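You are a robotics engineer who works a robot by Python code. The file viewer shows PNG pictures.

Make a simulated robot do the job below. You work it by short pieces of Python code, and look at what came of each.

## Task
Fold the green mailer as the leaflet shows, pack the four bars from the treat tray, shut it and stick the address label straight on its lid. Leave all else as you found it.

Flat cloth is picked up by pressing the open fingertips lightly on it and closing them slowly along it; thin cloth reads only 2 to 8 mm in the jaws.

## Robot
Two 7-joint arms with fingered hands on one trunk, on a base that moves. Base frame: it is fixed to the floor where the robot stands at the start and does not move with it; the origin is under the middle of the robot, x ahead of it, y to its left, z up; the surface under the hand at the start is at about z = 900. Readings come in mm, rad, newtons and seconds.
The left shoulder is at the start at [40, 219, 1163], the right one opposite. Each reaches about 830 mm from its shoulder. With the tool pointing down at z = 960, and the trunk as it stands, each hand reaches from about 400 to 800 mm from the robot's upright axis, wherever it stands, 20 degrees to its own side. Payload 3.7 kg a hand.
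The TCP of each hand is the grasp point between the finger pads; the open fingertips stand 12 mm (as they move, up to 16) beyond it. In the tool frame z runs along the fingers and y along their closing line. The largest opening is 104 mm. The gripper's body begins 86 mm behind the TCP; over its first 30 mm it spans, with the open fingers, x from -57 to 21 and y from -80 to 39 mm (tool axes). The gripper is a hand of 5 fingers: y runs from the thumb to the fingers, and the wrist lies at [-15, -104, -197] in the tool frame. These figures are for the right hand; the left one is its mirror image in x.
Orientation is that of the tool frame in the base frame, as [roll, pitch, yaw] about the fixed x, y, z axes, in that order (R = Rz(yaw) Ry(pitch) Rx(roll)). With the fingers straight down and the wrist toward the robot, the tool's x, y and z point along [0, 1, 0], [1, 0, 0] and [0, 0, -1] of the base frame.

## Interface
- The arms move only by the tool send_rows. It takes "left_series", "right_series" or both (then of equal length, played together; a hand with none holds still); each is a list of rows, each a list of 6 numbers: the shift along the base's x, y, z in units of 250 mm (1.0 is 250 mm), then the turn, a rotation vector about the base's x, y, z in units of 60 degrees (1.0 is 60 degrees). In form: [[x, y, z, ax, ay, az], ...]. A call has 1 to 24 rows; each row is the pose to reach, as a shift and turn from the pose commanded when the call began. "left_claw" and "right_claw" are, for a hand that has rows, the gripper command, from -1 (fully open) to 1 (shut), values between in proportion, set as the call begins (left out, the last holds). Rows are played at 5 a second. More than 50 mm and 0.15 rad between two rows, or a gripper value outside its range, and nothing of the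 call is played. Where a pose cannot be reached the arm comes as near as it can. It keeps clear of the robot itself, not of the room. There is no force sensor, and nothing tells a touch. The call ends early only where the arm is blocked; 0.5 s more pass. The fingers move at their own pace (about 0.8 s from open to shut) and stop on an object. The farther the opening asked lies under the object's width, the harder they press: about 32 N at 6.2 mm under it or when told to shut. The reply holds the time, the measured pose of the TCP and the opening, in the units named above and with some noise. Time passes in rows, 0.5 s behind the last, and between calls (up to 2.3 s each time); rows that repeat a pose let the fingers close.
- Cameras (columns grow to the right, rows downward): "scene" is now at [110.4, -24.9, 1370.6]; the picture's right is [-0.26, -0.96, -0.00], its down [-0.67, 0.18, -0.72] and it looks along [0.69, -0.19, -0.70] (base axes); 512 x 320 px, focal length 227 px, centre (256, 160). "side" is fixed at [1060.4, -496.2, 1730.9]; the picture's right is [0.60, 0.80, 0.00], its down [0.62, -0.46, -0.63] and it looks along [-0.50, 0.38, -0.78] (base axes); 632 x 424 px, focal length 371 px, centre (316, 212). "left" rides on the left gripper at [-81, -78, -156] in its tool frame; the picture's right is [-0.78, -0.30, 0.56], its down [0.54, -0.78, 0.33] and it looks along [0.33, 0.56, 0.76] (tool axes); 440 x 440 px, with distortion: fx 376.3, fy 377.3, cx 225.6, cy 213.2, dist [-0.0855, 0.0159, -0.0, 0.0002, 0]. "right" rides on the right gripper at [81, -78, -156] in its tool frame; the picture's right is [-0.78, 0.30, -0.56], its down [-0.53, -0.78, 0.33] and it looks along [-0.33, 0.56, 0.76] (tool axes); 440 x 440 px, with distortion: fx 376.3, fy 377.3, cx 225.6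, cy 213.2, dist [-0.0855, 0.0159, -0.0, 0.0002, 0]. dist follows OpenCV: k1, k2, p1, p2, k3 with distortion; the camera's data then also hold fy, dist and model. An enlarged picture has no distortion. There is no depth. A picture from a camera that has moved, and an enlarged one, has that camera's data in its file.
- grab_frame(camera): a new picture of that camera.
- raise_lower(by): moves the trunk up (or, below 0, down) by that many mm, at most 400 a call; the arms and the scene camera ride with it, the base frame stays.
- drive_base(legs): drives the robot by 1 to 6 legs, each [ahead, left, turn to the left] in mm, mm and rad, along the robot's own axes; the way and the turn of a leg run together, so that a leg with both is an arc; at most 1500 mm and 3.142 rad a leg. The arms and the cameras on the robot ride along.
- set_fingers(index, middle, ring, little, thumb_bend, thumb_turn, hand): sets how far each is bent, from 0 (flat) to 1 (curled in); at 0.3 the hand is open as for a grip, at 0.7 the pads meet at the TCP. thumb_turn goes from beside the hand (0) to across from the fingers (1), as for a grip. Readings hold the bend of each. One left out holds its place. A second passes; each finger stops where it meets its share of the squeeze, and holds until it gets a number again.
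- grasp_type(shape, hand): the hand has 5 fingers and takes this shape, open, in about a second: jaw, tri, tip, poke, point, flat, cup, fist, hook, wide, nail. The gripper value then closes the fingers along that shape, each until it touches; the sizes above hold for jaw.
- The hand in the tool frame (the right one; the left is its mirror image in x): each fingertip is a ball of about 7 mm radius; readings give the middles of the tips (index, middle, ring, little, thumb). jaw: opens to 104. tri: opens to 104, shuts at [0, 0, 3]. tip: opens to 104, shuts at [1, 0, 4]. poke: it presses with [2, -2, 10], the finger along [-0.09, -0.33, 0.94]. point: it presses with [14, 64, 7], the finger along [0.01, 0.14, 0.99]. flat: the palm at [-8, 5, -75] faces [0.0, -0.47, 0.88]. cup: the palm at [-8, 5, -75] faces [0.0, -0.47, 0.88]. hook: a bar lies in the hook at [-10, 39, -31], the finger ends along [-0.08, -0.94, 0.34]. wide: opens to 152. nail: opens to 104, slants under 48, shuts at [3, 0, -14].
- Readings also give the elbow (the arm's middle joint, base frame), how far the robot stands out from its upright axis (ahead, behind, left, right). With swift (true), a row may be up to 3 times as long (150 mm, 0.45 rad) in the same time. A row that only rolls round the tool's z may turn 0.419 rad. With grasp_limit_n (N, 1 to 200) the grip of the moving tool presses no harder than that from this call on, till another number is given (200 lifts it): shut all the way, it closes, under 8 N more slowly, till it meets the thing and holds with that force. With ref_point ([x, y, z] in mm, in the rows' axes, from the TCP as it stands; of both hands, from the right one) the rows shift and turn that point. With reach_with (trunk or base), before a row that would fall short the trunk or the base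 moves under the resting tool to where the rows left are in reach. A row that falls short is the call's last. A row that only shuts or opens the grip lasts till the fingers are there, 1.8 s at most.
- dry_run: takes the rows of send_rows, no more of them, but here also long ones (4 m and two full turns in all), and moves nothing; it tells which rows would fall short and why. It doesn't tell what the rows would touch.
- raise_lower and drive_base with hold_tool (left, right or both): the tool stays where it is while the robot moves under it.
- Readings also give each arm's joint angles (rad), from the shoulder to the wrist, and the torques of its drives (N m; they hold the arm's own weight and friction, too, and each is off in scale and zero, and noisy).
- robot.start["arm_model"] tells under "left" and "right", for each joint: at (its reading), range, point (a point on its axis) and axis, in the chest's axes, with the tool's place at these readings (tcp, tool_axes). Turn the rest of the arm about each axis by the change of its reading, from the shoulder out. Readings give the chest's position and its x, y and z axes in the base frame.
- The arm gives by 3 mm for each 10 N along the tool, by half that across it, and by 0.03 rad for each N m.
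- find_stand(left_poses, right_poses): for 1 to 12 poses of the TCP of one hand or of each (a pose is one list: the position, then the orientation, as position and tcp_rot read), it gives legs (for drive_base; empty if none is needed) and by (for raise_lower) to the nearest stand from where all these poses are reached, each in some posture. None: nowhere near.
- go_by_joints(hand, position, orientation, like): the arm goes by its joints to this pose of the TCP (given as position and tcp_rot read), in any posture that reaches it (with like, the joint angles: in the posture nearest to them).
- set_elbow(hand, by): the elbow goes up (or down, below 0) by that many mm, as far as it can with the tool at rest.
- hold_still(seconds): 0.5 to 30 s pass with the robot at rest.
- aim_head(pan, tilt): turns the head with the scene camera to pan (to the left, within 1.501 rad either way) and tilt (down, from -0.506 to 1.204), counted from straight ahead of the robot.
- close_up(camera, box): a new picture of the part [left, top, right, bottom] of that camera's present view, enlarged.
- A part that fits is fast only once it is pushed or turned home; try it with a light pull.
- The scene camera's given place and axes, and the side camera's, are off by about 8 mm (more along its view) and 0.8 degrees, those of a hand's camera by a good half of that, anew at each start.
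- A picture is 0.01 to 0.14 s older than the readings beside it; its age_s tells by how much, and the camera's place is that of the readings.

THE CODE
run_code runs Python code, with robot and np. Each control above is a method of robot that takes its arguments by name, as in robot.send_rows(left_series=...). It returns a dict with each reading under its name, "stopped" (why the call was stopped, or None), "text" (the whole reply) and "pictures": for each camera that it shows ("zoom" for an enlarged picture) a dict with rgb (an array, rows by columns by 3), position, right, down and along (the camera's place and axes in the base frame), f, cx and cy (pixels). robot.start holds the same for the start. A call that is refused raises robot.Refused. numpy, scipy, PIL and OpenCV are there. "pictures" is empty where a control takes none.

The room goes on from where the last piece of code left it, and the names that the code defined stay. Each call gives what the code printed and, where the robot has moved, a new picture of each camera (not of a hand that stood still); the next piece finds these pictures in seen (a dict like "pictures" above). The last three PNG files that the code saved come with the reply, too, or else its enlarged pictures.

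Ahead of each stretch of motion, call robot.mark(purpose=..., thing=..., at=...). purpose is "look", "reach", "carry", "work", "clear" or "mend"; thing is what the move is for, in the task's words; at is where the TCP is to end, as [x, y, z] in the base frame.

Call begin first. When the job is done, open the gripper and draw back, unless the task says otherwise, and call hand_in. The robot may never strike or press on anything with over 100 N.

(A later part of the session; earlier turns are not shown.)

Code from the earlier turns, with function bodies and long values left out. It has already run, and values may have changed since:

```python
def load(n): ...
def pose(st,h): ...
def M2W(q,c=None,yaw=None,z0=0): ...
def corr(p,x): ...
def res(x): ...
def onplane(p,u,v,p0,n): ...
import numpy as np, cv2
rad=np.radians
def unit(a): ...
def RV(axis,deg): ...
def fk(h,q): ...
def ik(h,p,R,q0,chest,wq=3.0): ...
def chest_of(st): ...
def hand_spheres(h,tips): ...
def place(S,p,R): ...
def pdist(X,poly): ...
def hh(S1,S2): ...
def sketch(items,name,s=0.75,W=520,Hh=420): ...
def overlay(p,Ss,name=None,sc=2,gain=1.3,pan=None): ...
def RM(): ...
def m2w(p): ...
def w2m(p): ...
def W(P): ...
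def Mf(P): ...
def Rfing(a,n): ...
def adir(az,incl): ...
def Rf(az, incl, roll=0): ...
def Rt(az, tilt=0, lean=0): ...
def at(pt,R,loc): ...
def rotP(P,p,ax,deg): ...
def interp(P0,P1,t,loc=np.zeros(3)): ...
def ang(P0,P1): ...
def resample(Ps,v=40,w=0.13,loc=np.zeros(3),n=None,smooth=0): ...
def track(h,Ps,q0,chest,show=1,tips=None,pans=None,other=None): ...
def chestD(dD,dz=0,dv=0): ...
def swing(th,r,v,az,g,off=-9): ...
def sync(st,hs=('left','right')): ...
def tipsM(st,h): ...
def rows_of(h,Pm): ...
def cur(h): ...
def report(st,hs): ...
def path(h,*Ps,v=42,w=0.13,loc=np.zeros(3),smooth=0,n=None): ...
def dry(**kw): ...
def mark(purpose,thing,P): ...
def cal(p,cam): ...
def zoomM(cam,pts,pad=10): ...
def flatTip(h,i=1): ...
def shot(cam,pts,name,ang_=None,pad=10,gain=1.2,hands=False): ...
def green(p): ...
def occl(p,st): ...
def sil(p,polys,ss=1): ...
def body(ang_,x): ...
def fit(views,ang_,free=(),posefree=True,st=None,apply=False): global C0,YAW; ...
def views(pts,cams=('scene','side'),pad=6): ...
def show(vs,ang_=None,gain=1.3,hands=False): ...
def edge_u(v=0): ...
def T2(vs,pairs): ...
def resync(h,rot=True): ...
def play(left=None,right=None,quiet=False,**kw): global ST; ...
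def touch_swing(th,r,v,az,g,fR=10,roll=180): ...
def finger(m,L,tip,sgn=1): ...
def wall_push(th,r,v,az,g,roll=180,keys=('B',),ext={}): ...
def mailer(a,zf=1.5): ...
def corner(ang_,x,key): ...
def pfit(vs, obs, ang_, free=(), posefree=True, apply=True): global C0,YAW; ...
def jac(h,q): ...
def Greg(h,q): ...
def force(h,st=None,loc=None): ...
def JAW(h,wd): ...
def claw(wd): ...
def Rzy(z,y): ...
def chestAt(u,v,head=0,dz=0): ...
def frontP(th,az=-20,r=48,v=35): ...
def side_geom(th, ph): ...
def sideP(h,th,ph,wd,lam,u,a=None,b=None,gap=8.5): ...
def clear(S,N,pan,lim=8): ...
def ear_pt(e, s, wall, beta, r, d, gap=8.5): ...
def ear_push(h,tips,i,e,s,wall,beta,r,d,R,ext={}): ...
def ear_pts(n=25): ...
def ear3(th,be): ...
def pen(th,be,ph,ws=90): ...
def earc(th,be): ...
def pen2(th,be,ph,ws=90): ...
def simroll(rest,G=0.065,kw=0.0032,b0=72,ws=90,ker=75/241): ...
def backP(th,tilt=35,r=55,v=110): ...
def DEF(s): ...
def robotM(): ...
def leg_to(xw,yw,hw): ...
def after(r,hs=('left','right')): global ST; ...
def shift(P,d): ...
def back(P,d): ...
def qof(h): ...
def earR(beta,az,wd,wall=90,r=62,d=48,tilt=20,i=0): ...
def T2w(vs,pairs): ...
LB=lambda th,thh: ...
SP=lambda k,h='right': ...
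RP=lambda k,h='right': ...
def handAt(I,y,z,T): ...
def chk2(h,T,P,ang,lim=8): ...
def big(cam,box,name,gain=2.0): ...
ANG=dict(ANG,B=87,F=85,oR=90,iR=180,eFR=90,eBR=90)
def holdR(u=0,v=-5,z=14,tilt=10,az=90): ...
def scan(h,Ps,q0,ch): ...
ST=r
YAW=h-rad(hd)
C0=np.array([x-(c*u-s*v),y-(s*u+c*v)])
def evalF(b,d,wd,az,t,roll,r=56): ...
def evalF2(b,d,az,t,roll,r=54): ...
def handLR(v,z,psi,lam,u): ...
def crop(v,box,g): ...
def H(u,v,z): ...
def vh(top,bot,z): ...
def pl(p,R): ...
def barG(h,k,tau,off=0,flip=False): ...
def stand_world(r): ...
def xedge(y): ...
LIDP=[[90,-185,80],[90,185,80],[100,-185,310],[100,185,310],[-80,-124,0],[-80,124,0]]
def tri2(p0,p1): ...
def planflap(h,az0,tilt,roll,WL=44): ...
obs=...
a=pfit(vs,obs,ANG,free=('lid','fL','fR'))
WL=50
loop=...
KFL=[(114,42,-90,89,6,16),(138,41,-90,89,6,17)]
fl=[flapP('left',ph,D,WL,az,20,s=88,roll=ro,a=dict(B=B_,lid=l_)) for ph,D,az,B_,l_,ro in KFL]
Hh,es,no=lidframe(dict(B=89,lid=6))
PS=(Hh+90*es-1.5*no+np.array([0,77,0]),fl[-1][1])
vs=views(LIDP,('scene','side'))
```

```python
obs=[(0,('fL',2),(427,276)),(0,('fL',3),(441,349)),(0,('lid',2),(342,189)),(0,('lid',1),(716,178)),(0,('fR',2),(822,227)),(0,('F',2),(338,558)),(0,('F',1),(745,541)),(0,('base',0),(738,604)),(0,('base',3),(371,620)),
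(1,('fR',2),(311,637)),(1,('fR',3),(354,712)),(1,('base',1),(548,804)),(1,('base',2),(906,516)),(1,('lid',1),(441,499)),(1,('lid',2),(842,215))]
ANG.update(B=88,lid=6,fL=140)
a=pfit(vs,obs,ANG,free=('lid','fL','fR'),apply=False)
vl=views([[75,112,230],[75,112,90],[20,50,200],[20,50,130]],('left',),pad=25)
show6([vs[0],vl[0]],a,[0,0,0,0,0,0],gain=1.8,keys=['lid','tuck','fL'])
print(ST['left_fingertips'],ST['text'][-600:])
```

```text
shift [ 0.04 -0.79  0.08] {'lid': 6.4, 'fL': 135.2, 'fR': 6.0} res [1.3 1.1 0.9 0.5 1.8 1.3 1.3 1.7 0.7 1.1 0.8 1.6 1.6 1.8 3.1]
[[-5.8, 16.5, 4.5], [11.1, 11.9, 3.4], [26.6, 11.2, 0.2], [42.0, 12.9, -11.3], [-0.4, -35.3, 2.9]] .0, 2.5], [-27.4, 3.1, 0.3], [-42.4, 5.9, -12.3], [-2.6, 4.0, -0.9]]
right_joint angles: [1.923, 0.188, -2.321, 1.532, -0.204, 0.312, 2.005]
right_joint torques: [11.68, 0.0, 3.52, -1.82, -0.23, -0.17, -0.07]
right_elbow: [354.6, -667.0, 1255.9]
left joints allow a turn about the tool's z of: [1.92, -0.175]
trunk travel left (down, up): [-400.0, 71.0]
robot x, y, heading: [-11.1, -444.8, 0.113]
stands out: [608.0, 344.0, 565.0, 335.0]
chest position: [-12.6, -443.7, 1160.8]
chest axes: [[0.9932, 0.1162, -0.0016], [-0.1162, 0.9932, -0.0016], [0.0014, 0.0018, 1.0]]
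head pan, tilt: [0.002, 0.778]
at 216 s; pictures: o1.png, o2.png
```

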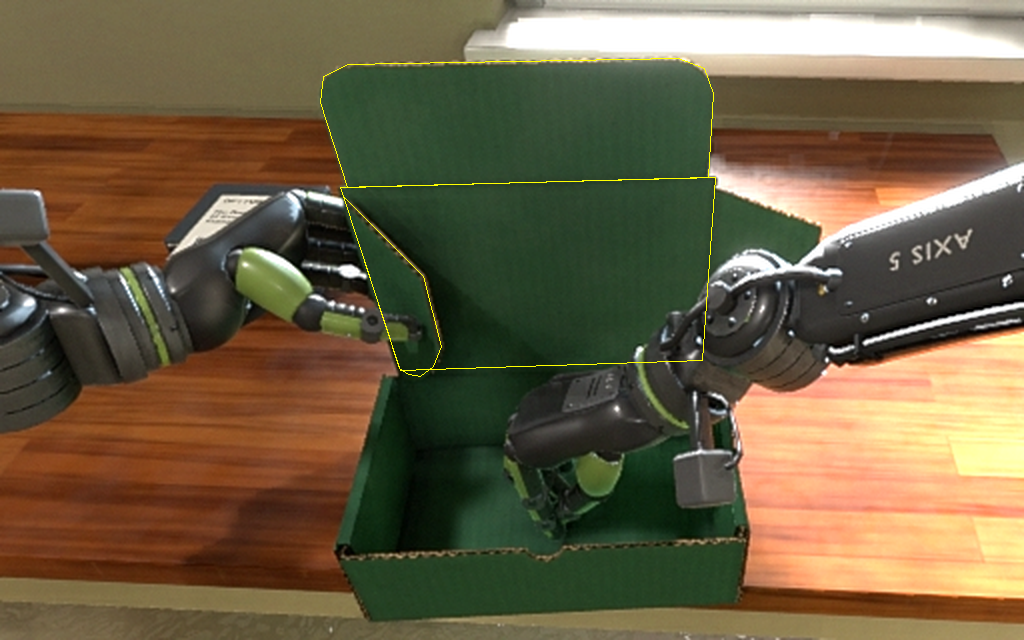

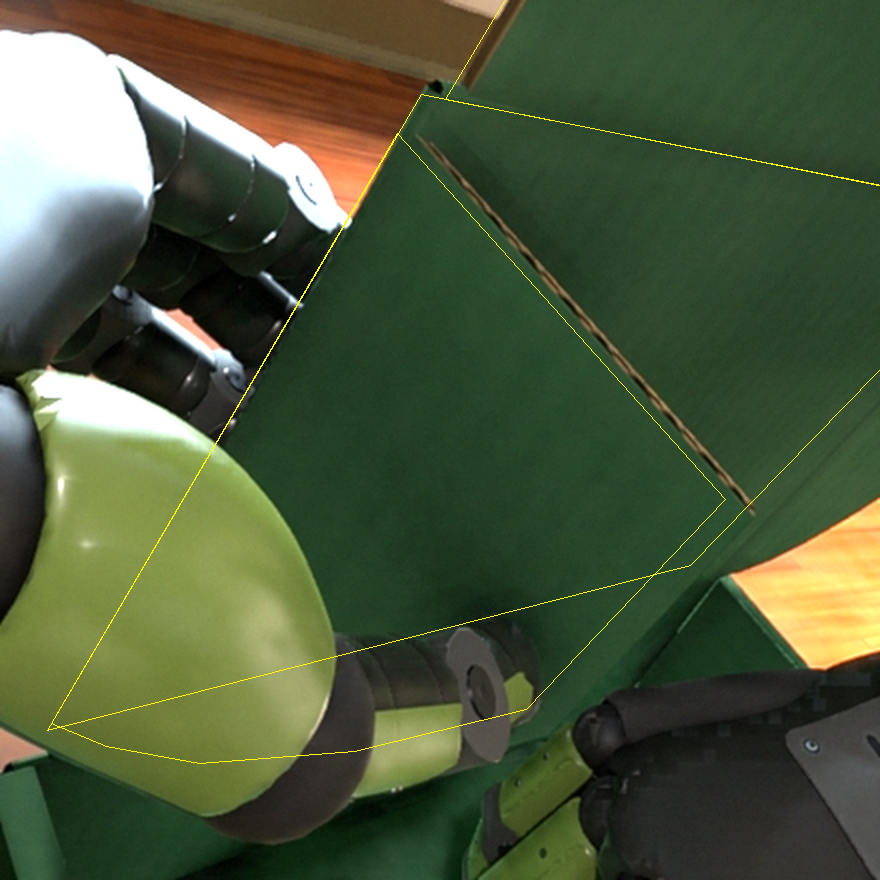

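```python
a=pfit(vs,obs,ANG,free=('lid','fL','fR')); ANG.update(a); ANG['fL']=135
DEF('''
def mirR(R): return np.diag([1,-1,1.])@R@np.diag([-1,1,1.])
''')
DEF('''
def flapF(h,ph,D,wd,az,tilt,s=92,roll=0,a=None):
    """index on the outer face of the lid's side flap; az given for the left hand"""
    a=dict(ANG,**(a or {})); sg=1 if h=='left' else -1; H,es,no=lidframe(a); ov=np.array([0,sg*1.,0]); key='fL' if sg>0 else 'fR'; a[key]=ph
    al=ov*np.cos(rad(ph))-no*np.sin(rad(ph)); m=ov*np.sin(rad(ph))+no*np.cos(rad(ph))
    R=handR(az,tilt,roll); R=R if sg>0 else mirR(R)
    return touch(h,wd,R,0,H+s*es+112.5*ov+D*al,m,mailer(a)[key])
''')
DEF('''
def tuckF(h,ph,D,wd,az,pitch,v=-10,roll=0,i=1,a=None):
    """digit i on the outer face of the tuck flap; hand points along az, pitched down, fingers above the thumb"""
    a=dict(ANG,**(a or {})); a['tuck']=ph; H,es,no=lidframe(a)
    al=es*np.cos(rad(ph))-no*np.sin(rad(ph)); m=es*np.sin(rad(ph))+no*np.cos(rad(ph))
    R=Rzy(adir(az,pitch),adir(az,pitch-90))@Rot.from_rotvec([0,0,rad(roll)]).as_matrix()
    return touch(h,wd,R,i,H+154*es+np.array([0,v,0])+D*al,m,mailer(a)['tuck'])
''')
C_now,Y_now=C0.copy(),YAW; CL,CR=cur('left'),cur('right'); ch=chest_of(ST)
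TGT=(np.array([530.,-316.]),rad(4.5)); WR=50
C0,YAW=TGT[0].copy(),TGT[1]
try:
    print(np.round(robotM()),[round(float(edge_u(v))) for v in(-120,0,120)])
    a1,qL=scan('left',[CL],qof('left'),ch); a2,qR=scan('right',[CR],qof('right'),ch); print(a1,np.round(qL,2),a2,np.round(qR,2))
    LS=place(hand_spheres('left',np.array(ST['left_fingertips']))[0],*CL); SWr=hand_spheres('right',JAW('right',WR))[0]
    KF=[(6,54,-80,22),(25,54,-78,22),(48,53,-74,24),(70,51,-68,26),(92,49,-62,28),(114,47,-56,30),(134,46,-50,30)]
    fr_=[]
    for ph,D,az,t in KF:
        P,n,off=flapF('right',ph,D,WR,az,t,s=100,roll=10); fr_.append(P); print(ph,np.round(P[0]),n,off,chk('right',WR,P,dict(ANG,fR=ph),10),round(hh(place(SWr,*P),LS)))
    pre=shift(fr_[0],[8,-42,3]); up=shift(CR,[0,-4,88])
    trR=resample([CR,up,(np.array([-5,-130,135.]),interp(up,pre,0.35)[1]),(np.array([20,-205,165.]),interp(up,pre,0.8)[1]),pre,shift(fr_[0],[7,0,0])],v=42,w=0.14,smooth=1)
    print([chk('right',WR,P,ANG,10) for P in trR])
    a,qs_=scan('right',trR+fr_,qR[0],ch); print(a,np.round(qs_[-7],2),np.round(qs_[-1],2))
    KT=[(0,56,62),(20,55,56),(45,53,46),(70,51,36),(92,50,27),(112,49,20)]
    for az,roll in[(0,0),(15,0),(25,0),(15,15),(15,-15)]:
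        tk=[tuckF('right',ph,D,WR,az,p,roll=roll,a=dict(fR=68)) for ph,D,p in KT]
        P0=shift(tk[0][0],[5,0,28])
        t2=resample([fr_[-1],shift(fr_[2],[-20,-15,30]),(np.array([-10,-90,300.]),interp(fr_[2],P0,0.7)[1]),P0],v=42,w=0.14,smooth=1)
        a,q2=scan('right',t2+[k[0] for k in tk],qs_[-1],ch); print(az,roll,a,np.round(q2[-6],2),np.round(q2[-1],2),[(k[1],k[2]) for k in tk])
    for (ph,D,p),k in zip(KT,tk): print(ph,np.round(k[0][0]),chk('right',WR,k[0],dict(ANG,fR=68,tuck=ph),10),round(hh(place(SWr,*k[0]),LS)))
finally: C0,YAW=C_now.copy(),Y_now
```

```text
shift [ 0.04 -0.79  0.08] {'lid': 6.4, 'fL': 135.2, 'fR': 6.0} res [1.3 1.1 0.9 0.5 1.8 1.3 1.3 1.7 0.7 1.1 0.8 1.6 1.6 1.8 3.1]
C0 [ 462.8 -313.3] yaw 10.02
[-550.  -86.    2.] [-118, -117, -115]
0.31(j7@0) [[ 1.4   0.82 -1.51  1.22 -0.14  0.59  2.69]] 0.28(j3@0) [[ 1.82  0.16 -2.28  1.25 -0.26  0.44  2.06]]
6 [  45. -172.  171.] idxT 8.0 ['fR:idxT -0'] 223
25 [  27. -169.  170.] idxT 8.0 ['fR:idxT -0'] 222
48 [   9. -156.  169.] idxT 8.5 ['fR:idxT -0'] 215
70 [  -2. -137.  168.] idxT 8.5 ['fR:idxT -0'] 197
92 [  -6. -115.  168.] idxT 8.5 ['fR:idxT -0'] 175
114 [ -3. -93. 169.] idxT 8.0 ['fR:idxT -0'] 151
134 [  5. -76. 170.] idxT 8.5 ['fR:idxT -0'] 129
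[[], [], [], [], ['lid:lit 9', 'fR:lit 7'], ['fR:lit 2'], ['fR:lit -2'], ['fR:lit -5'], ['fR:ring -2'], ['fR:ring 4'], [], [], [], [], ['fR:idxT 6']]
0.31(j3@0) [ 1.6   0.96 -1.77  1.74  0.43 -0.07  2.34] [ 1.32  0.56 -1.37  2.07  0.2  -1.38  2.45]
0 0 0.15(j6@17) [ 1.98  0.08 -1.63  1.41  0.86 -1.4   1.44] [ 1.71  0.   -2.05  1.76 -0.12 -1.86  2.02] [('litT', np.float64(15.5)), ('litT', np.float64(10.5)), ('idxT', np.float64(8.5)), ('idxT', np.float64(8.5)), ('midT', np.float64(8.5)), ('midT', np.float64(8.0))]
15 0 0.38(j4@1) [ 1.93  0.25 -1.58  1.53  0.87 -1.17  1.25] [ 1.52  0.28 -1.86  1.9  -0.47 -1.51  1.87] [('idx', np.float64(17.5)), ('idx', np.float64(12.5)), ('idxT', np.float64(11.5)), ('idxT', np.float64(9.5)), ('midT', np.float64(8.5)), ('midT', np.float64(8.0))]
25 0 0.38(j4@1) [ 1.91  0.34 -1.56  1.54  0.96 -0.98  1.07] [ 1.35  0.43 -1.66  1.94 -0.62 -1.18  1.81] [('idx', np.float64(20.0)), ('idx', np.float64(15.0)), ('idxT', np.float64(13.0)), ('idxT', np.float64(10.0)), ('midT', np.float64(8.5)), ('midT', np.float64(8.0))]
15 15 0.28(j6@16) [ 1.95  0.15 -1.59  1.46  0.85 -1.34  1.51] [ 1.6   0.14 -1.92  1.84 -0.31 -1.73  2.14] [('lit', np.float64(14.5)), ('litT', np.float64(11.0)), ('litT', np.float64(8.5)), ('ringT', np.float64(9.0)), ('ringT', np.float64(9.5)), ('ringT', np.float64(9.5))]
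15 -15 0.38(j4@1) [ 1.93  0.32 -1.58  1.51  0.99 -0.97  0.93] [ 1.43  0.41 -1.74  1.95 -0.56 -1.25  1.59] [('idx', np.float64(23.0)), ('idx', np.float64(17.5)), ('idxT', np.float64(15.5)), ('idxT', np.float64(13.5)), ('idxT', np.float64(11.5)), ('idxT', np.float64(9.0))]
0 [ 56. -16. 281.] ['tuck:idx -0'] 114
20 [ 32. -16. 277.] ['tuck:idx -0'] 118
45 [ 11. -15. 261.] ['tuck:idxT -0'] 116
70 [ -0. -14. 237.] ['tuck:idxT -0'] 109
92 [ -2. -13. 212.] ['tuck:idxT -0'] 94
112 [  4. -12. 190.] ['tuck:idxT -0'] 80
at 216 s; pictures: none, as the robot has not moved
```

```python
def fr(t): return (C_now*(1-t)+TGT[0]*t, Y_now*(1-t)+TGT[1]*t)
ts=[0.08,0.28,0.52,0.76,0.94,1.0]
cl=[inframe(*fr(t),lambda:[CL])[0] for t in ts]; cr=[inframe(*fr(t),lambda:[shift(CR,[0,0,2])])[0] for t in ts]
mark('carry','green mailer (fully onto the counter)',cr[-1])
play(left=cl,right=cr,quiet=True)
C0,YAW=TGT[0].copy(),TGT[1]
report(ST,['left','right']); force('left'); force('right')
vs=views(LIDP,('scene','side'))
show6(vs,ANG,[0,0,0,0,0,0],gain=1.4,keys=['B','F','lid','tuck','fL','fR','oL','oR'])
```

```text
left tcp [ 68.3  80.7 169.5] dev [-3.2  3.   0.5] rot [-0.3  0.3 -0.2] w 6.0 q [ 1.36  0.84 -1.44  1.25 -0.21  0.59  2.73] elb [-311.  366.  216.]
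   tips [[70.2, 76.1, 176.0], [72.1, 82.7, 159.3], [78.1, 89.2, 145.4], [84.2, 104.8, 136.4], [53.9, 80.4, 168.4]] bend [0.71, 0.72, 0.71, 0.71, 0.61, 1.0]
right tcp [-5.1 -2.  14.1] dev [ 0.8 -0.1  3.6] rot [-0.1 -0.1  0.3] w 0.0 q [ 1.81  0.18 -2.24  1.27 -0.37  0.44  2.14] elb [-195. -333.  328.]
   tips [[-11.2, 0.2, 10.7], [7.7, -0.5, 12.2], [22.3, -5.0, 14.3], [37.2, -7.3, 27.2], [-1.7, 1.2, 15.5]] bend [0.71, 0.71, 0.71, 0.71, 0.76, 1.0]
left pushes with [2.6 4.2 0.4] dtau [ 0.8   1.    1.49 -3.93 -0.38 -0.35  0.04]
right pushes with [-1.1 -1.  -1.7] dtau [-1.85  0.72  0.1   0.73 -0.2   0.4   0.03]
at 218 s; pictures: scene, right, left, side, o1.png, o2.png
```

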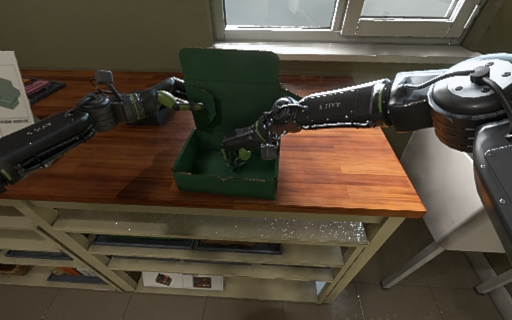

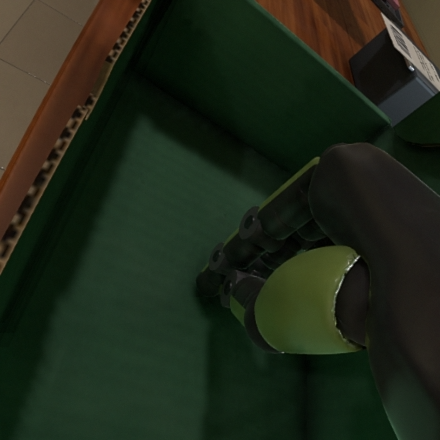

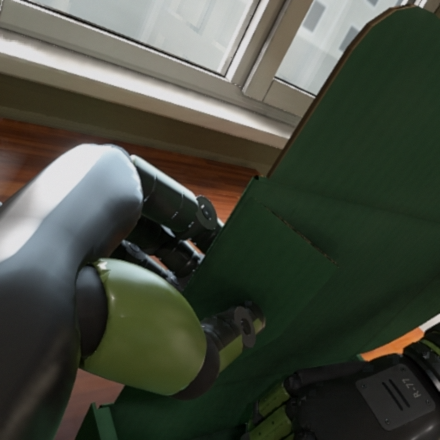

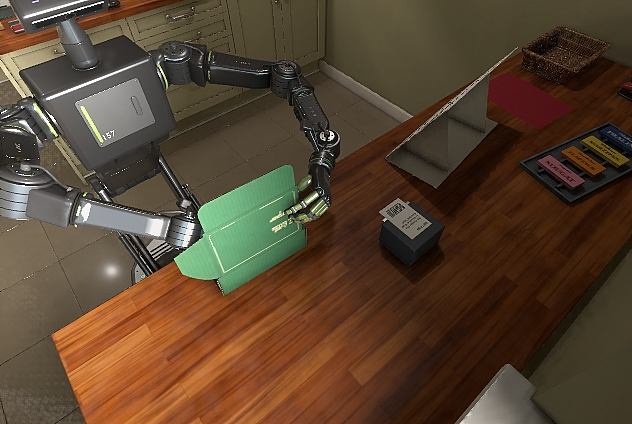

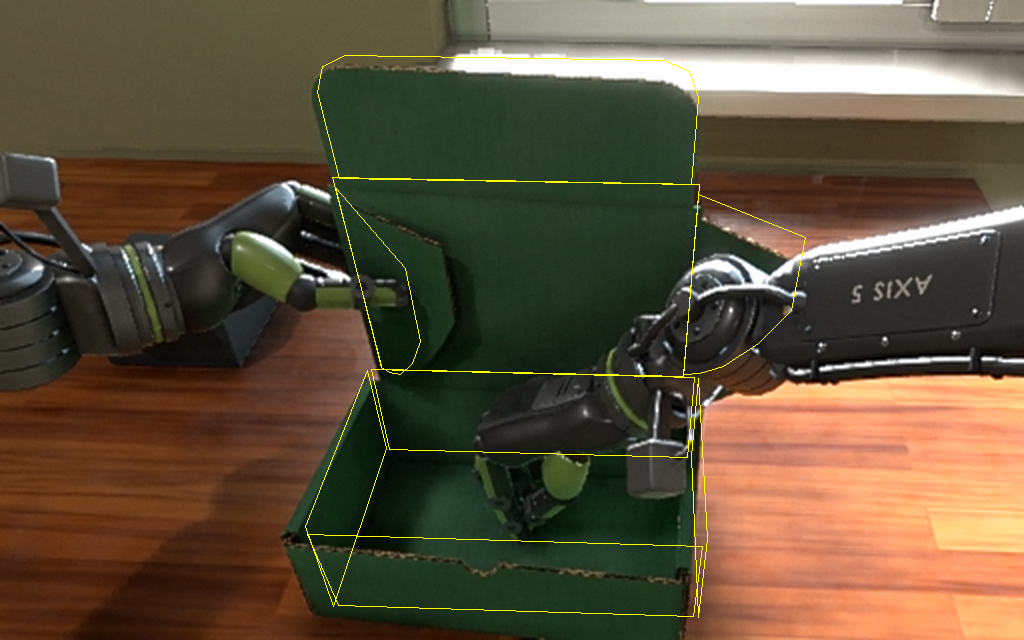

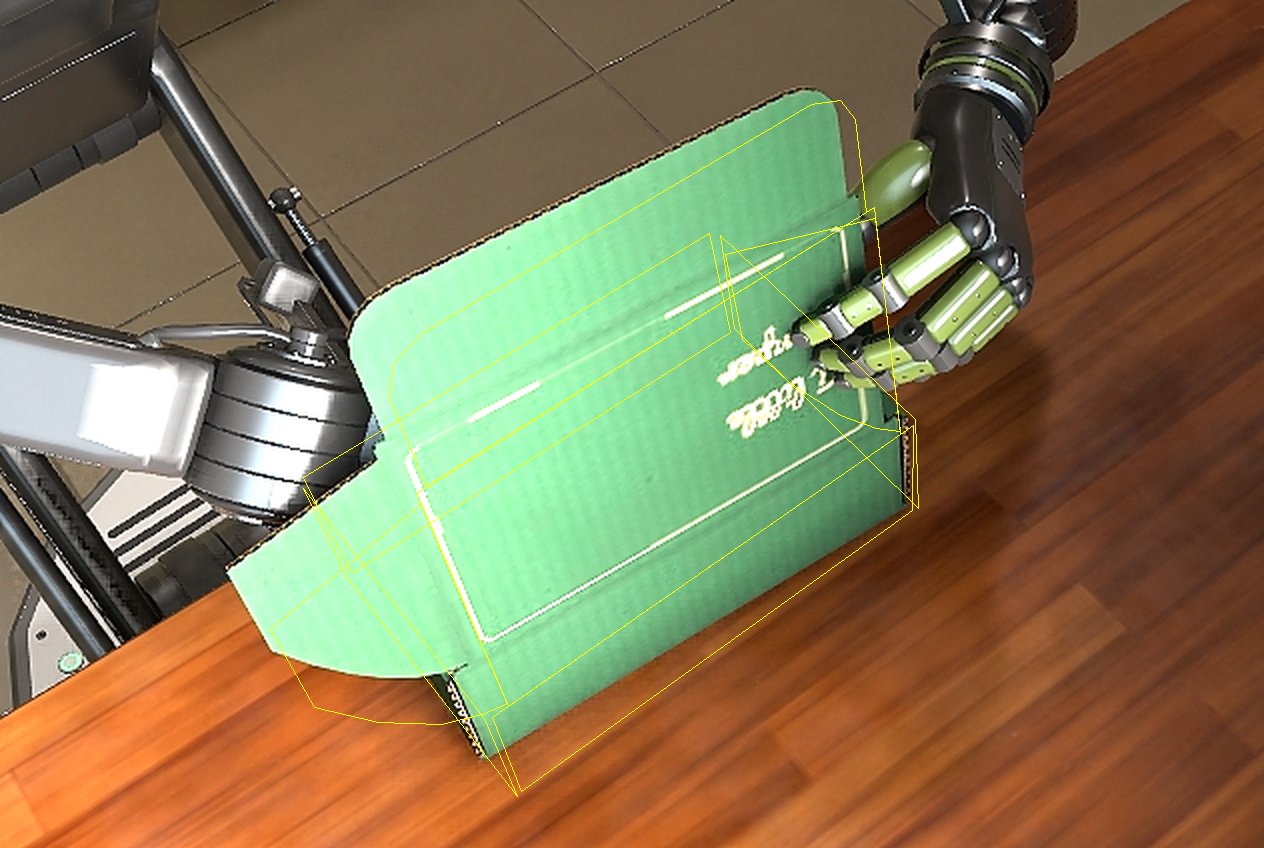

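```python
obs=[(0,('fL',2),(443,246)),(0,('fL',3),(454,316)),(0,('lid',2),(331,187)),(0,('lid',1),(700,205)),(0,('F',2),(286,545)),(0,('F',1),(684,581)),(0,('base',3),(313,614)),(0,('lid',3),(381,377)),
(1,('fR',2),(227,570)),(1,('fR',3),(272,650)),(1,('base',1),(487,758)),(1,('base',2),(908,503)),(1,('lid',1),(376,447)),(1,('lid',2),(857,195))]
ANG.update(B=88,lid=8,fL=170)
a=pfit(vs,obs,ANG,free=('lid','fL','fR','F')); ANG.update(a); print(ANG,[round(float(edge_u(v))) for v in(-124,0,124)],np.round(robotM()))
show6(vs,ANG,[0,0,0,0,0,0],gain=1.4,keys=['B','F','lid','tuck','fL','fR','oL','oR'])
report(ST,['left','right'])
```

```text
shift [-16.38   4.84  -4.56] {'lid': 7.6, 'fL': 171.8, 'fR': 7.8, 'F': 83.6} res [0.2 1.3 0.8 0.9 0.3 0.2 1.5 1.  0.7 1.2 1.6 0.9 0.9 0.1]
C0 [ 513.3 -312.5] yaw -0.06
{'B': 88, 'eBR': 90, 'fR': 7.8, 'F': 83.6, 'eFR': 90, 'eFL': 90, 'oR': 90, 'iR': 180, 'lid': 7.6, 'eBL': 90, 'oL': 90, 'iL': 180, 'fL': 171.8, 'tuck': 0} [-92, -100, -109] [-524. -133.    7.]
left tcp [ 78.4  82.4 169.5] dev [-3.5  2.7  0.5] rot [-0.3  0.3 -0.2] w 6.0 q [ 1.36  0.84 -1.44  1.25 -0.21  0.59  2.73] elb [-322.  336.  216.]
   tips [[80.6, 77.9, 176.0], [82.0, 84.7, 159.3], [87.5, 91.6, 145.4], [92.4, 107.6, 136.4], [64.0, 80.9, 168.4]] bend [0.71, 0.72, 0.71, 0.71, 0.61, 1.0]
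right tcp [11.8 -5.9 14.1] dev [ 0.8 -0.1  3.6] rot [-0.1 -0.1  0.3] w 0.0 q [ 1.81  0.18 -2.24  1.27 -0.37  0.44  2.14] elb [-151. -351.  328.]
   tips [[5.5, -4.2, 10.7], [24.4, -3.4, 12.2], [39.4, -6.7, 14.3], [54.3, -7.8, 27.2], [14.9, -2.5, 15.5]] bend [0.71, 0.71, 0.71, 0.71, 0.76, 1.0]
at 218 s; pictures: o1.png, o2.png
```

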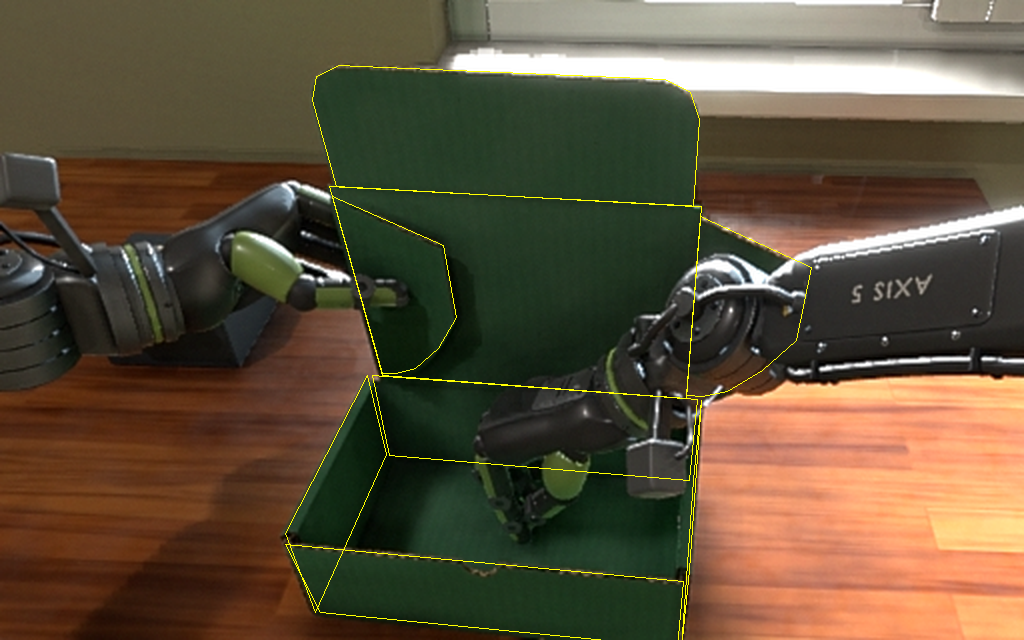

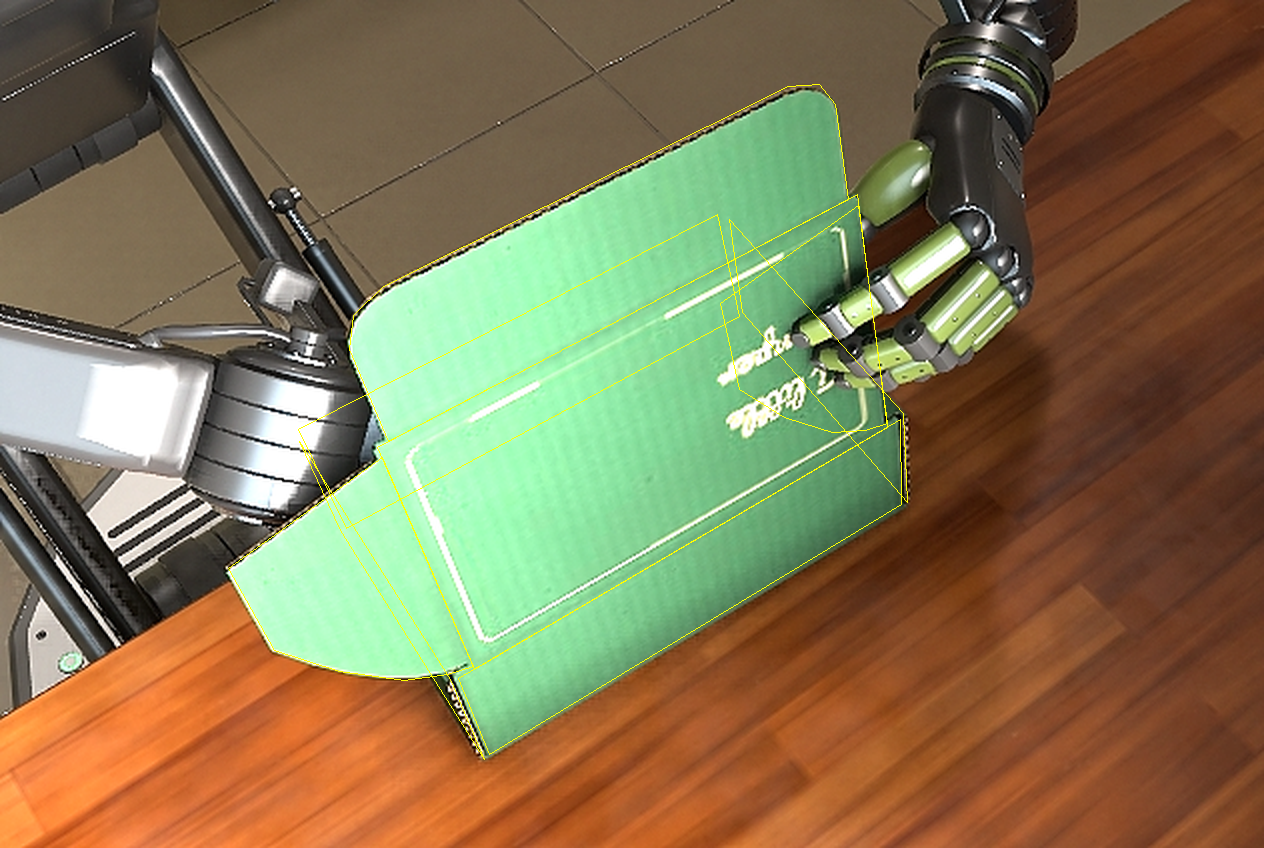

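```python
ch=chest_of(ST); WR=52; CL=cur('left'); CR=cur('right')
KFR=[(8,52,-99),(24,51,-96),(46,49,-93),(70,47,-92),(93,44,-91),(116,42,-90),(138,41,-90)]
def arcR(): return [flapP('right',ph,D,WR,az,20,s=88,roll=16) for ph,D,az in KFR]
fr_=arcR(); pre=shift(fr_[0],[10,-44,4]); up=shift(CR,[-6,-2,86])
trR=resample([CR,up,(np.array([-12,-100,135.]),interp(up,pre,0.3)[1]),(np.array([-8,-200,160.]),interp(up,pre,0.65)[1]),(np.array([50,-228,170.]),interp(up,pre,0.92)[1]),pre,shift(fr_[0],[7,0,0])],v=42,w=0.14,smooth=1)
print([chk('right',WR,P,ANG,10) for P in trR])
a,qs_=scan('right',trR+fr_,qof('right'),ch); print(a,np.round(qs_[-7],2),np.round(qs_[-1],2))
dry(right=(trR+fr_[2::2])[:24])
```

```text
[['lid:lit 8', 'fR:wrist 6'], ['lid:lit 7'], ['lid:lit 5'], ['lid:lit 4'], ['lid:lit 5', 'fR:lit 4'], ['fR:lit -2'], ['fR:lit -7'], ['fR:lit -2'], [], [], [], [], [], [], ['fR:th 6']]
0.35(j3@0) [ 1.62  0.78 -1.86  1.29  0.31  0.5   2.42] [ 1.42  0.77 -1.57  1.64  0.46 -0.04  2.14]
every row is in reach
right fingertips at the last pose, as now bent (base frame): [[582.0, -399.0, 1080.0], [591.0, -404.0, 1065.0], [595.0, -413.0, 1051.0], [602.0, -428.0, 1042.0], [588.0, -405.0, 1075.0]]
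at 218 s; pictures: scene, side
```

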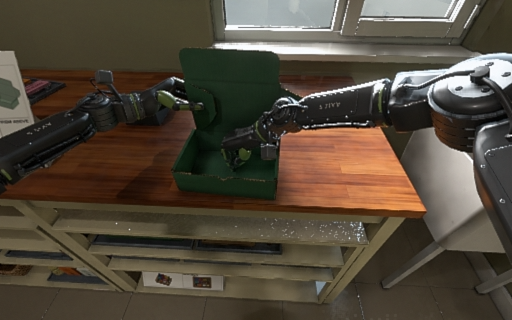

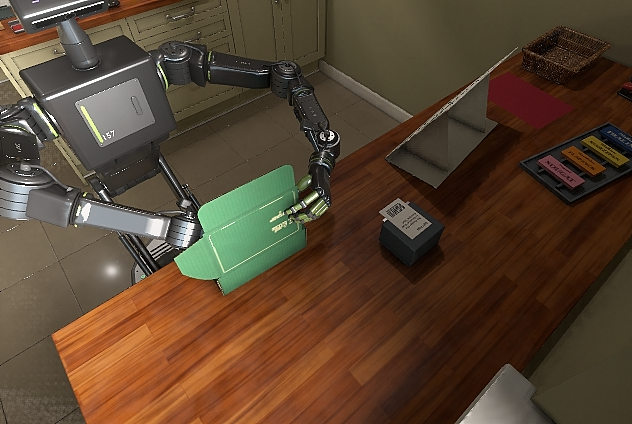

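```python
up=shift(CR,[-22,-2,86])
trR=resample([CR,up,(np.array([-34,-100,135.]),interp(up,pre,0.3)[1]),(np.array([-28,-205,160.]),interp(up,pre,0.62)[1]),(np.array([45,-232,170.]),interp(up,pre,0.92)[1]),pre,shift(fr_[0],[12,-6,0])],v=42,w=0.14,smooth=1)
print([chk('right',WR,P,ANG,10) for P in trR])
CLp=shift(CL,[-1,1,-5])
mark('reach','green mailer (right lid flap)',trR[-1])
play(left=[interp(CL,CLp,0.5)]+[CLp]*(len(trR)-1),right=trR,right_claw=claw(WR)); force('left')
vs=views(LIDP,('scene','side'))
show6(vs,ANG,[0,0,0,0,0,0],gain=1.4,keys=['B','F','lid','tuck','fL','fR','oL','oR'])
```

```text
[[], [], [], [], [], [], [], [], [], [], [], [], [], [], []]
left tcp [ 78.7  83.6 168.7] dev [-2.2  2.9  4.7] rot [-0.6 -0.1  0. ] w 0.0 q [ 1.36  0.84 -1.43  1.24 -0.21  0.6   2.73] elb [-317.  334.  216.]
   tips [[80.1, 78.8, 174.3], [82.1, 84.1, 157.6], [86.0, 93.6, 144.9], [90.8, 109.0, 135.5], [64.7, 81.3, 165.5]] bend [0.71, 0.72, 0.72, 0.72, 0.63, 1.0]
right tcp [ 117.8 -168.9  178.6] dev [-1.9 -0.8  0.8] rot [ 0.1 -0.1 -0.1] w 50.5 q [ 1.64  0.76 -1.88  1.25  0.31  0.53  2.44] elb [-199. -524.  273.]
   tips [[146.1, -155.4, 191.2], [151.4, -160.0, 175.3], [157.6, -168.6, 161.8], [166.8, -183.8, 153.3], [84.9, -174.8, 168.2]] bend [0.5, 0.5, 0.5, 0.5, 0.51, 1.0]
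left pushes with [ 2.4  2.9 -7.5] dtau [-3.5   0.4  -2.8  -3.74 -1.55 -0.27 -0.23]
at 223 s; pictures: scene, right, left, side, o1.png, o2.png
```

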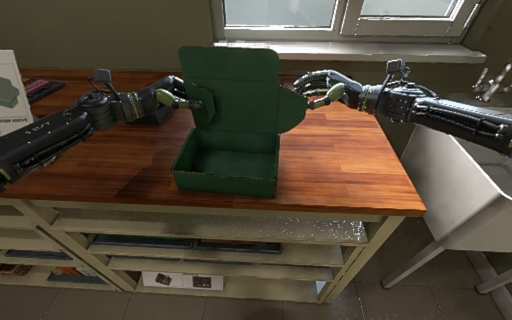

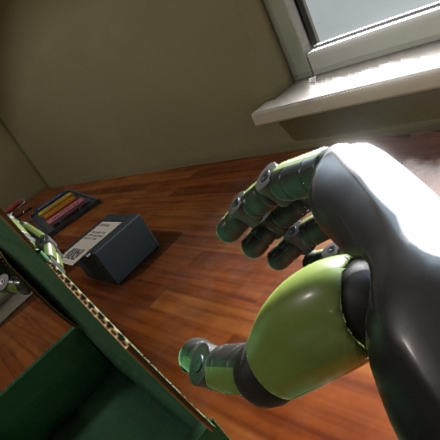

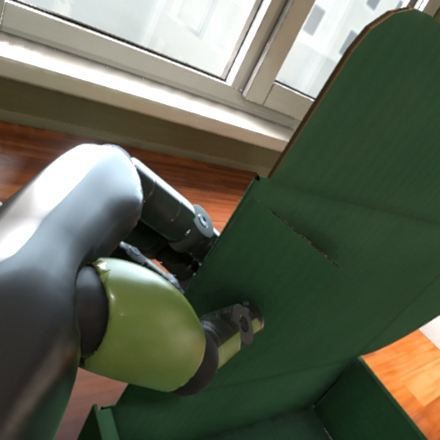

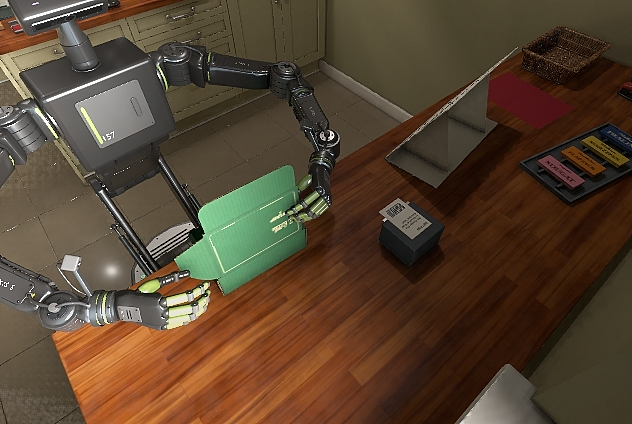

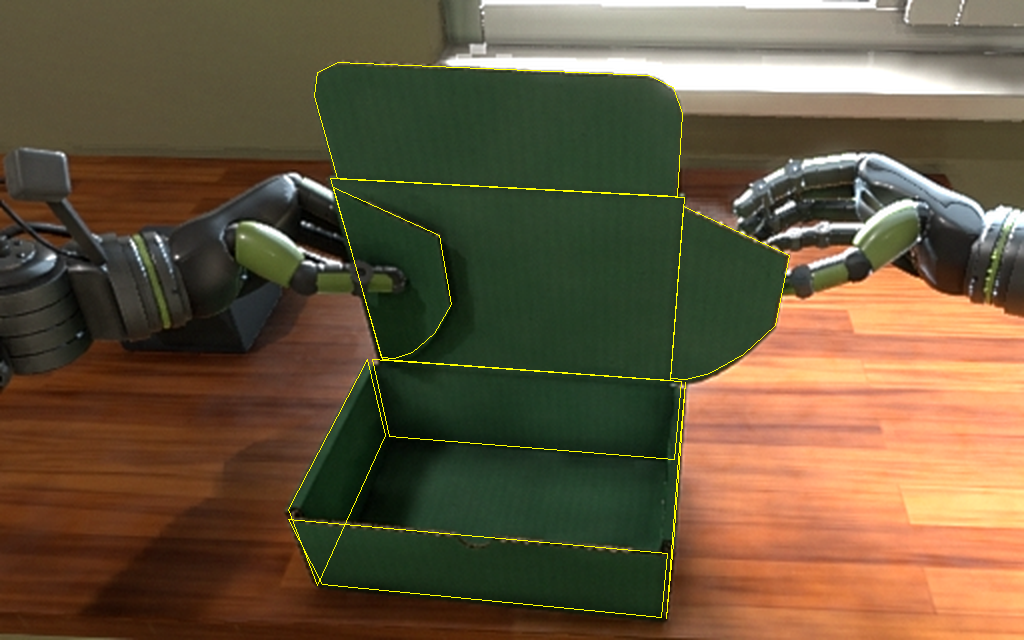

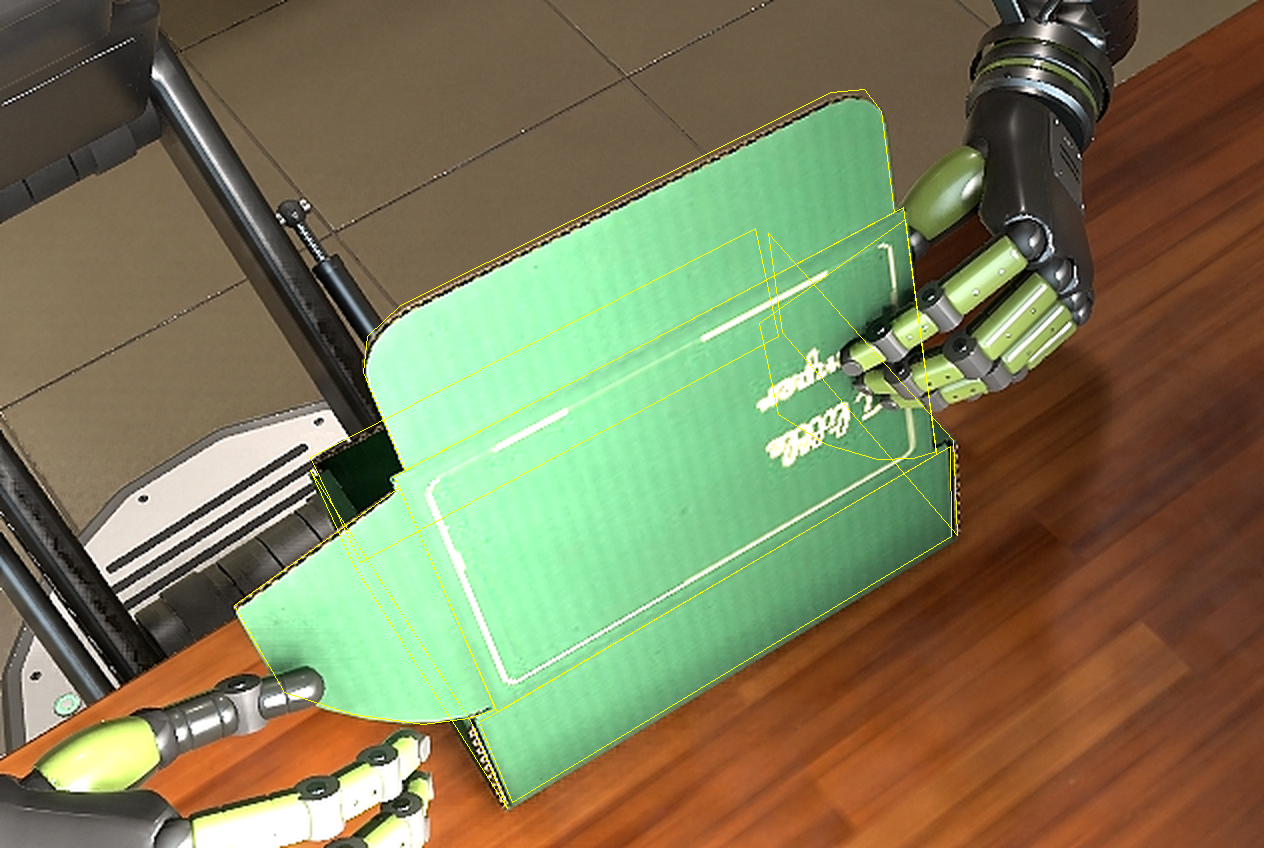

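```python
CLp=shift(CLp,[0,0,-2])
rows=resample([cur('right')]+fr_[:4],v=12,w=0.12)
mark('work','green mailer (right lid flap)',fr_[-1])
play(left=[CLp]*len(rows),right=rows); force('left')
ANG.update(fR=70)
vs=views(LIDP,('scene','side'))
show6(vs,ANG,[0,0,0,0,0,0],gain=1.4,keys=['B','F','lid','tuck','fL','fR','oL','oR'])
```

```text
left tcp [ 78.9  83.  169.4] dev [-2.   2.3  7.4] rot [-0.6 -0.2 -0.3] w 0.0 q [ 1.35  0.84 -1.43  1.24 -0.2   0.61  2.73] elb [-317.  334.  216.]
   tips [[80.8, 76.9, 174.6], [82.1, 83.1, 158.3], [85.8, 92.5, 144.5], [91.2, 108.3, 136.2], [65.2, 80.6, 165.5]] bend [0.7, 0.71, 0.72, 0.72, 0.63, 1.0]
right tcp [  64.6 -139.1  175.8] dev [-0.7 -1.2  2.2] rot [-0.  -0.2  0.2] w 52.3 q [ 1.53  0.9  -1.7   1.67  0.37  0.1   2.29] elb [-226. -558.  250.]
   tips [[94.2, -128.9, 188.4], [99.0, -134.2, 172.5], [104.2, -143.5, 159.1], [111.5, -159.7, 150.7], [31.2, -141.2, 165.3]] bend [0.5, 0.5, 0.5, 0.5, 0.5, 1.0]
left pushes with [  4.4   1.7 -10.4] dtau [-4.86 -0.49 -4.3  -4.14 -1.96 -0.45 -0.36]
at 224 s; pictures: scene, right, side, o1.png, o2.png
```

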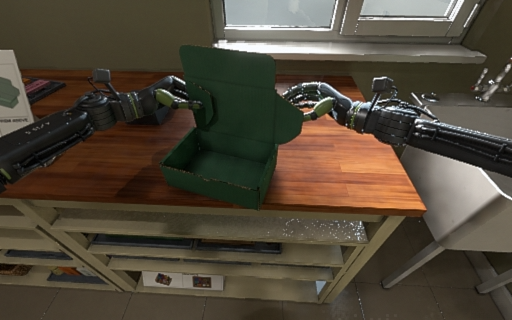

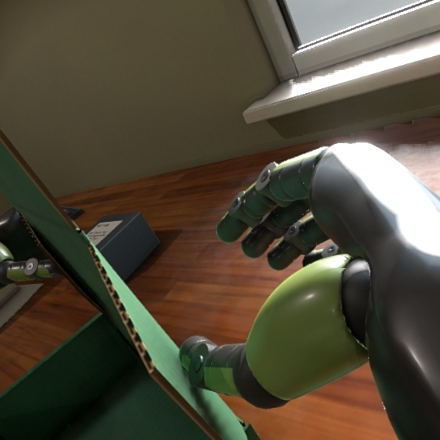

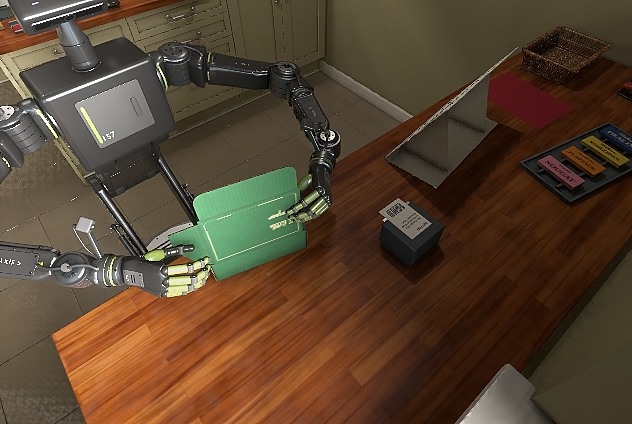

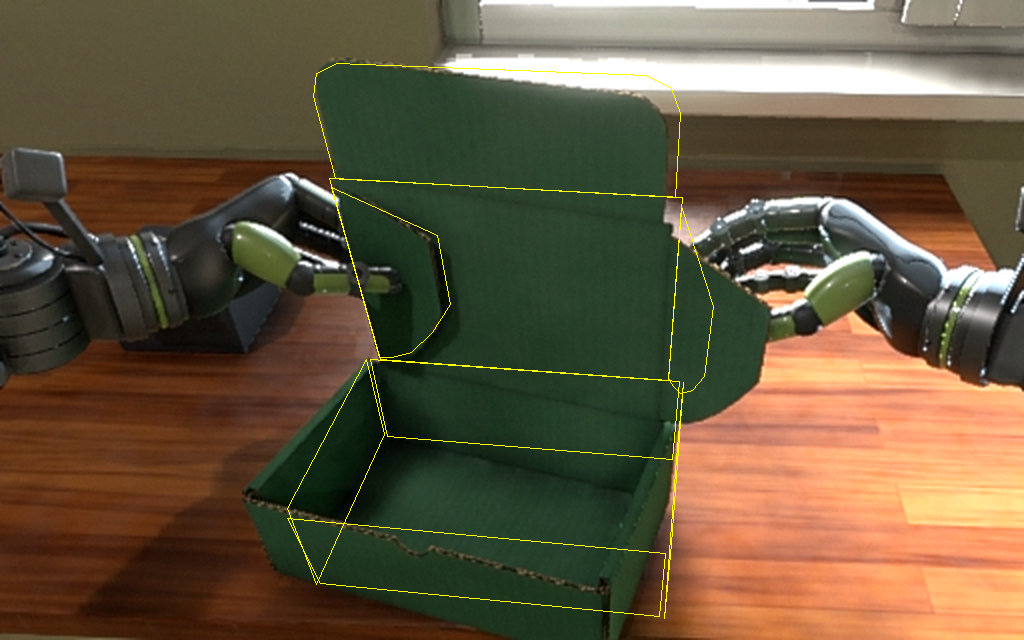

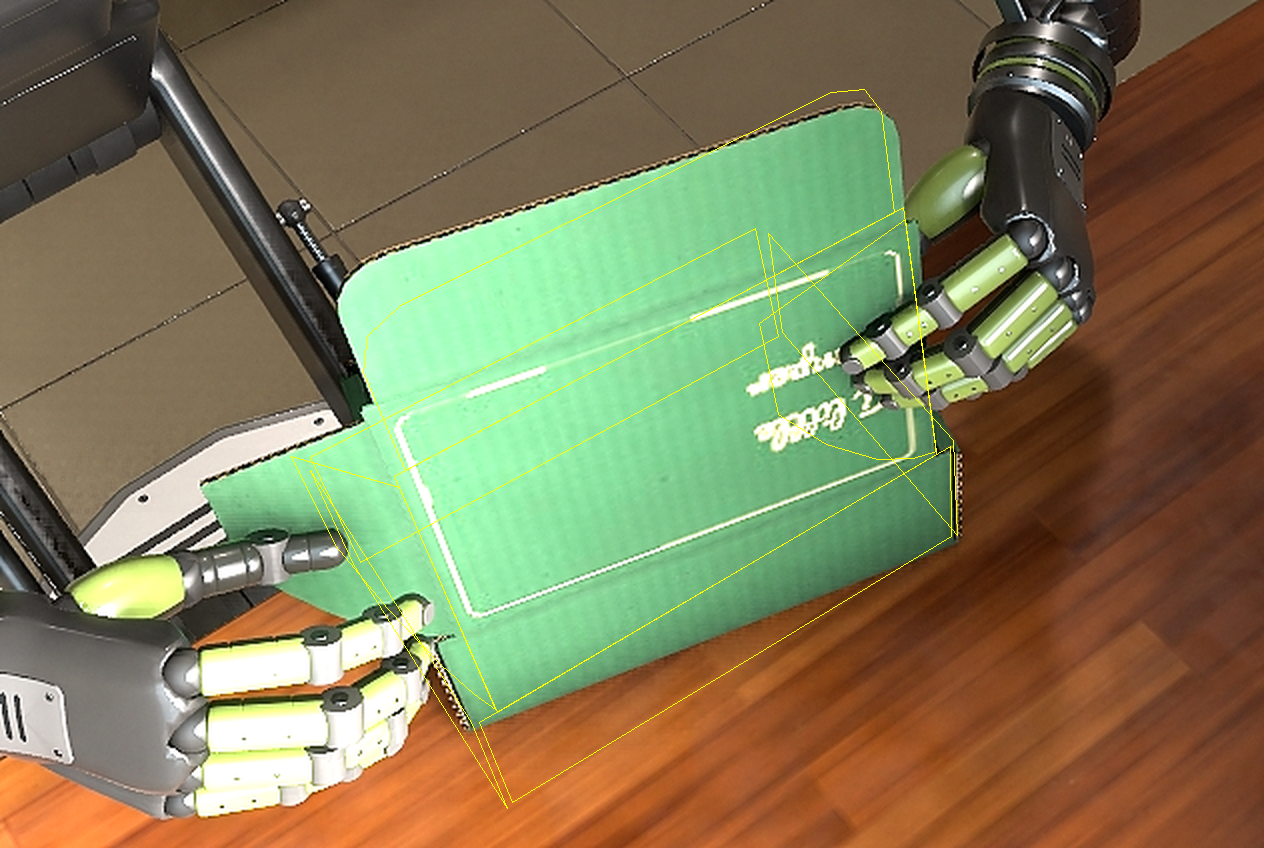

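```python
C_old,Y_old=C0.copy(),YAW
obs=[(0,('fR',2),(771,309)),(0,('fR',3),(761,379)),(0,('fL',2),(432,232)),(0,('lid',2),(335,178)),(0,('lid',1),(671,224)),(0,('F',2),(245,497)),(0,('F',1),(601,590)),(0,('base',3),(276,571)),
(1,('fR',2),(201,484)),(1,('base',1),(470,729)),(1,('base',2),(958,540)),(1,('lid',1),(362,409)),(1,('lid',2),(916,219))]
ANG.update(fR=12)
a=pfit(vs,obs,ANG,free=('lid','fL','fR')); ANG.update(a); print(ANG,[round(float(edge_u(v))) for v in(-124,0,124)],np.round(robotM()))
show6(vs,ANG,[0,0,0,0,0,0],gain=1.4,keys=['B','F','lid','tuck','fL','fR','oL','oR'])
report(ST,['left','right'])
```

```text
shift [-17.77  16.6  -11.28] {'lid': 5.5, 'fL': 175.8, 'fR': 16.3} res [1.6 0.6 1.2 3.  0.5 4.6 4.7 2.5 0.5 1.8 0.9 1.  0.1]
C0 [ 495.5 -295.8] yaw -11.35
{'B': 88, 'eBR': 90, 'fR': 16.3, 'F': 83.6, 'eFR': 90, 'eFL': 90, 'oR': 90, 'iR': 180, 'lid': 5.5, 'eBL': 90, 'oL': 90, 'iL': 180, 'fL': 175.8, 'tuck': 0} [-53, -86, -120] [-467. -246.   18.]
left tcp [ 81.8  84.  169.4] dev [-2.4  1.9  7.4] rot [-0.6 -0.3 -0.3] w 0.0 q [ 1.35  0.84 -1.43  1.24 -0.2   0.61  2.73] elb [-355.  253.  216.]
   tips [[84.9, 78.4, 174.6], [85.0, 84.7, 158.3], [86.7, 94.6, 144.5], [88.9, 111.3, 136.2], [68.8, 79.0, 165.5]] bend [0.7, 0.71, 0.72, 0.72, 0.63, 1.0]
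right tcp [ 111.2 -136.5  175.8] dev [-0.4 -1.3  2.2] rot [ 0.  -0.2  0.2] w 52.3 q [ 1.53  0.9  -1.7   1.67  0.37  0.1   2.29] elb [ -92. -604.  250.]
   tips [[138.3, -120.7, 188.4], [144.0, -125.0, 172.5], [150.9, -133.1, 159.1], [161.3, -147.6, 150.7], [78.9, -145.1, 165.3]] bend [0.5, 0.5, 0.5, 0.5, 0.5, 1.0]
at 224 s; pictures: o1.png, o2.png
```

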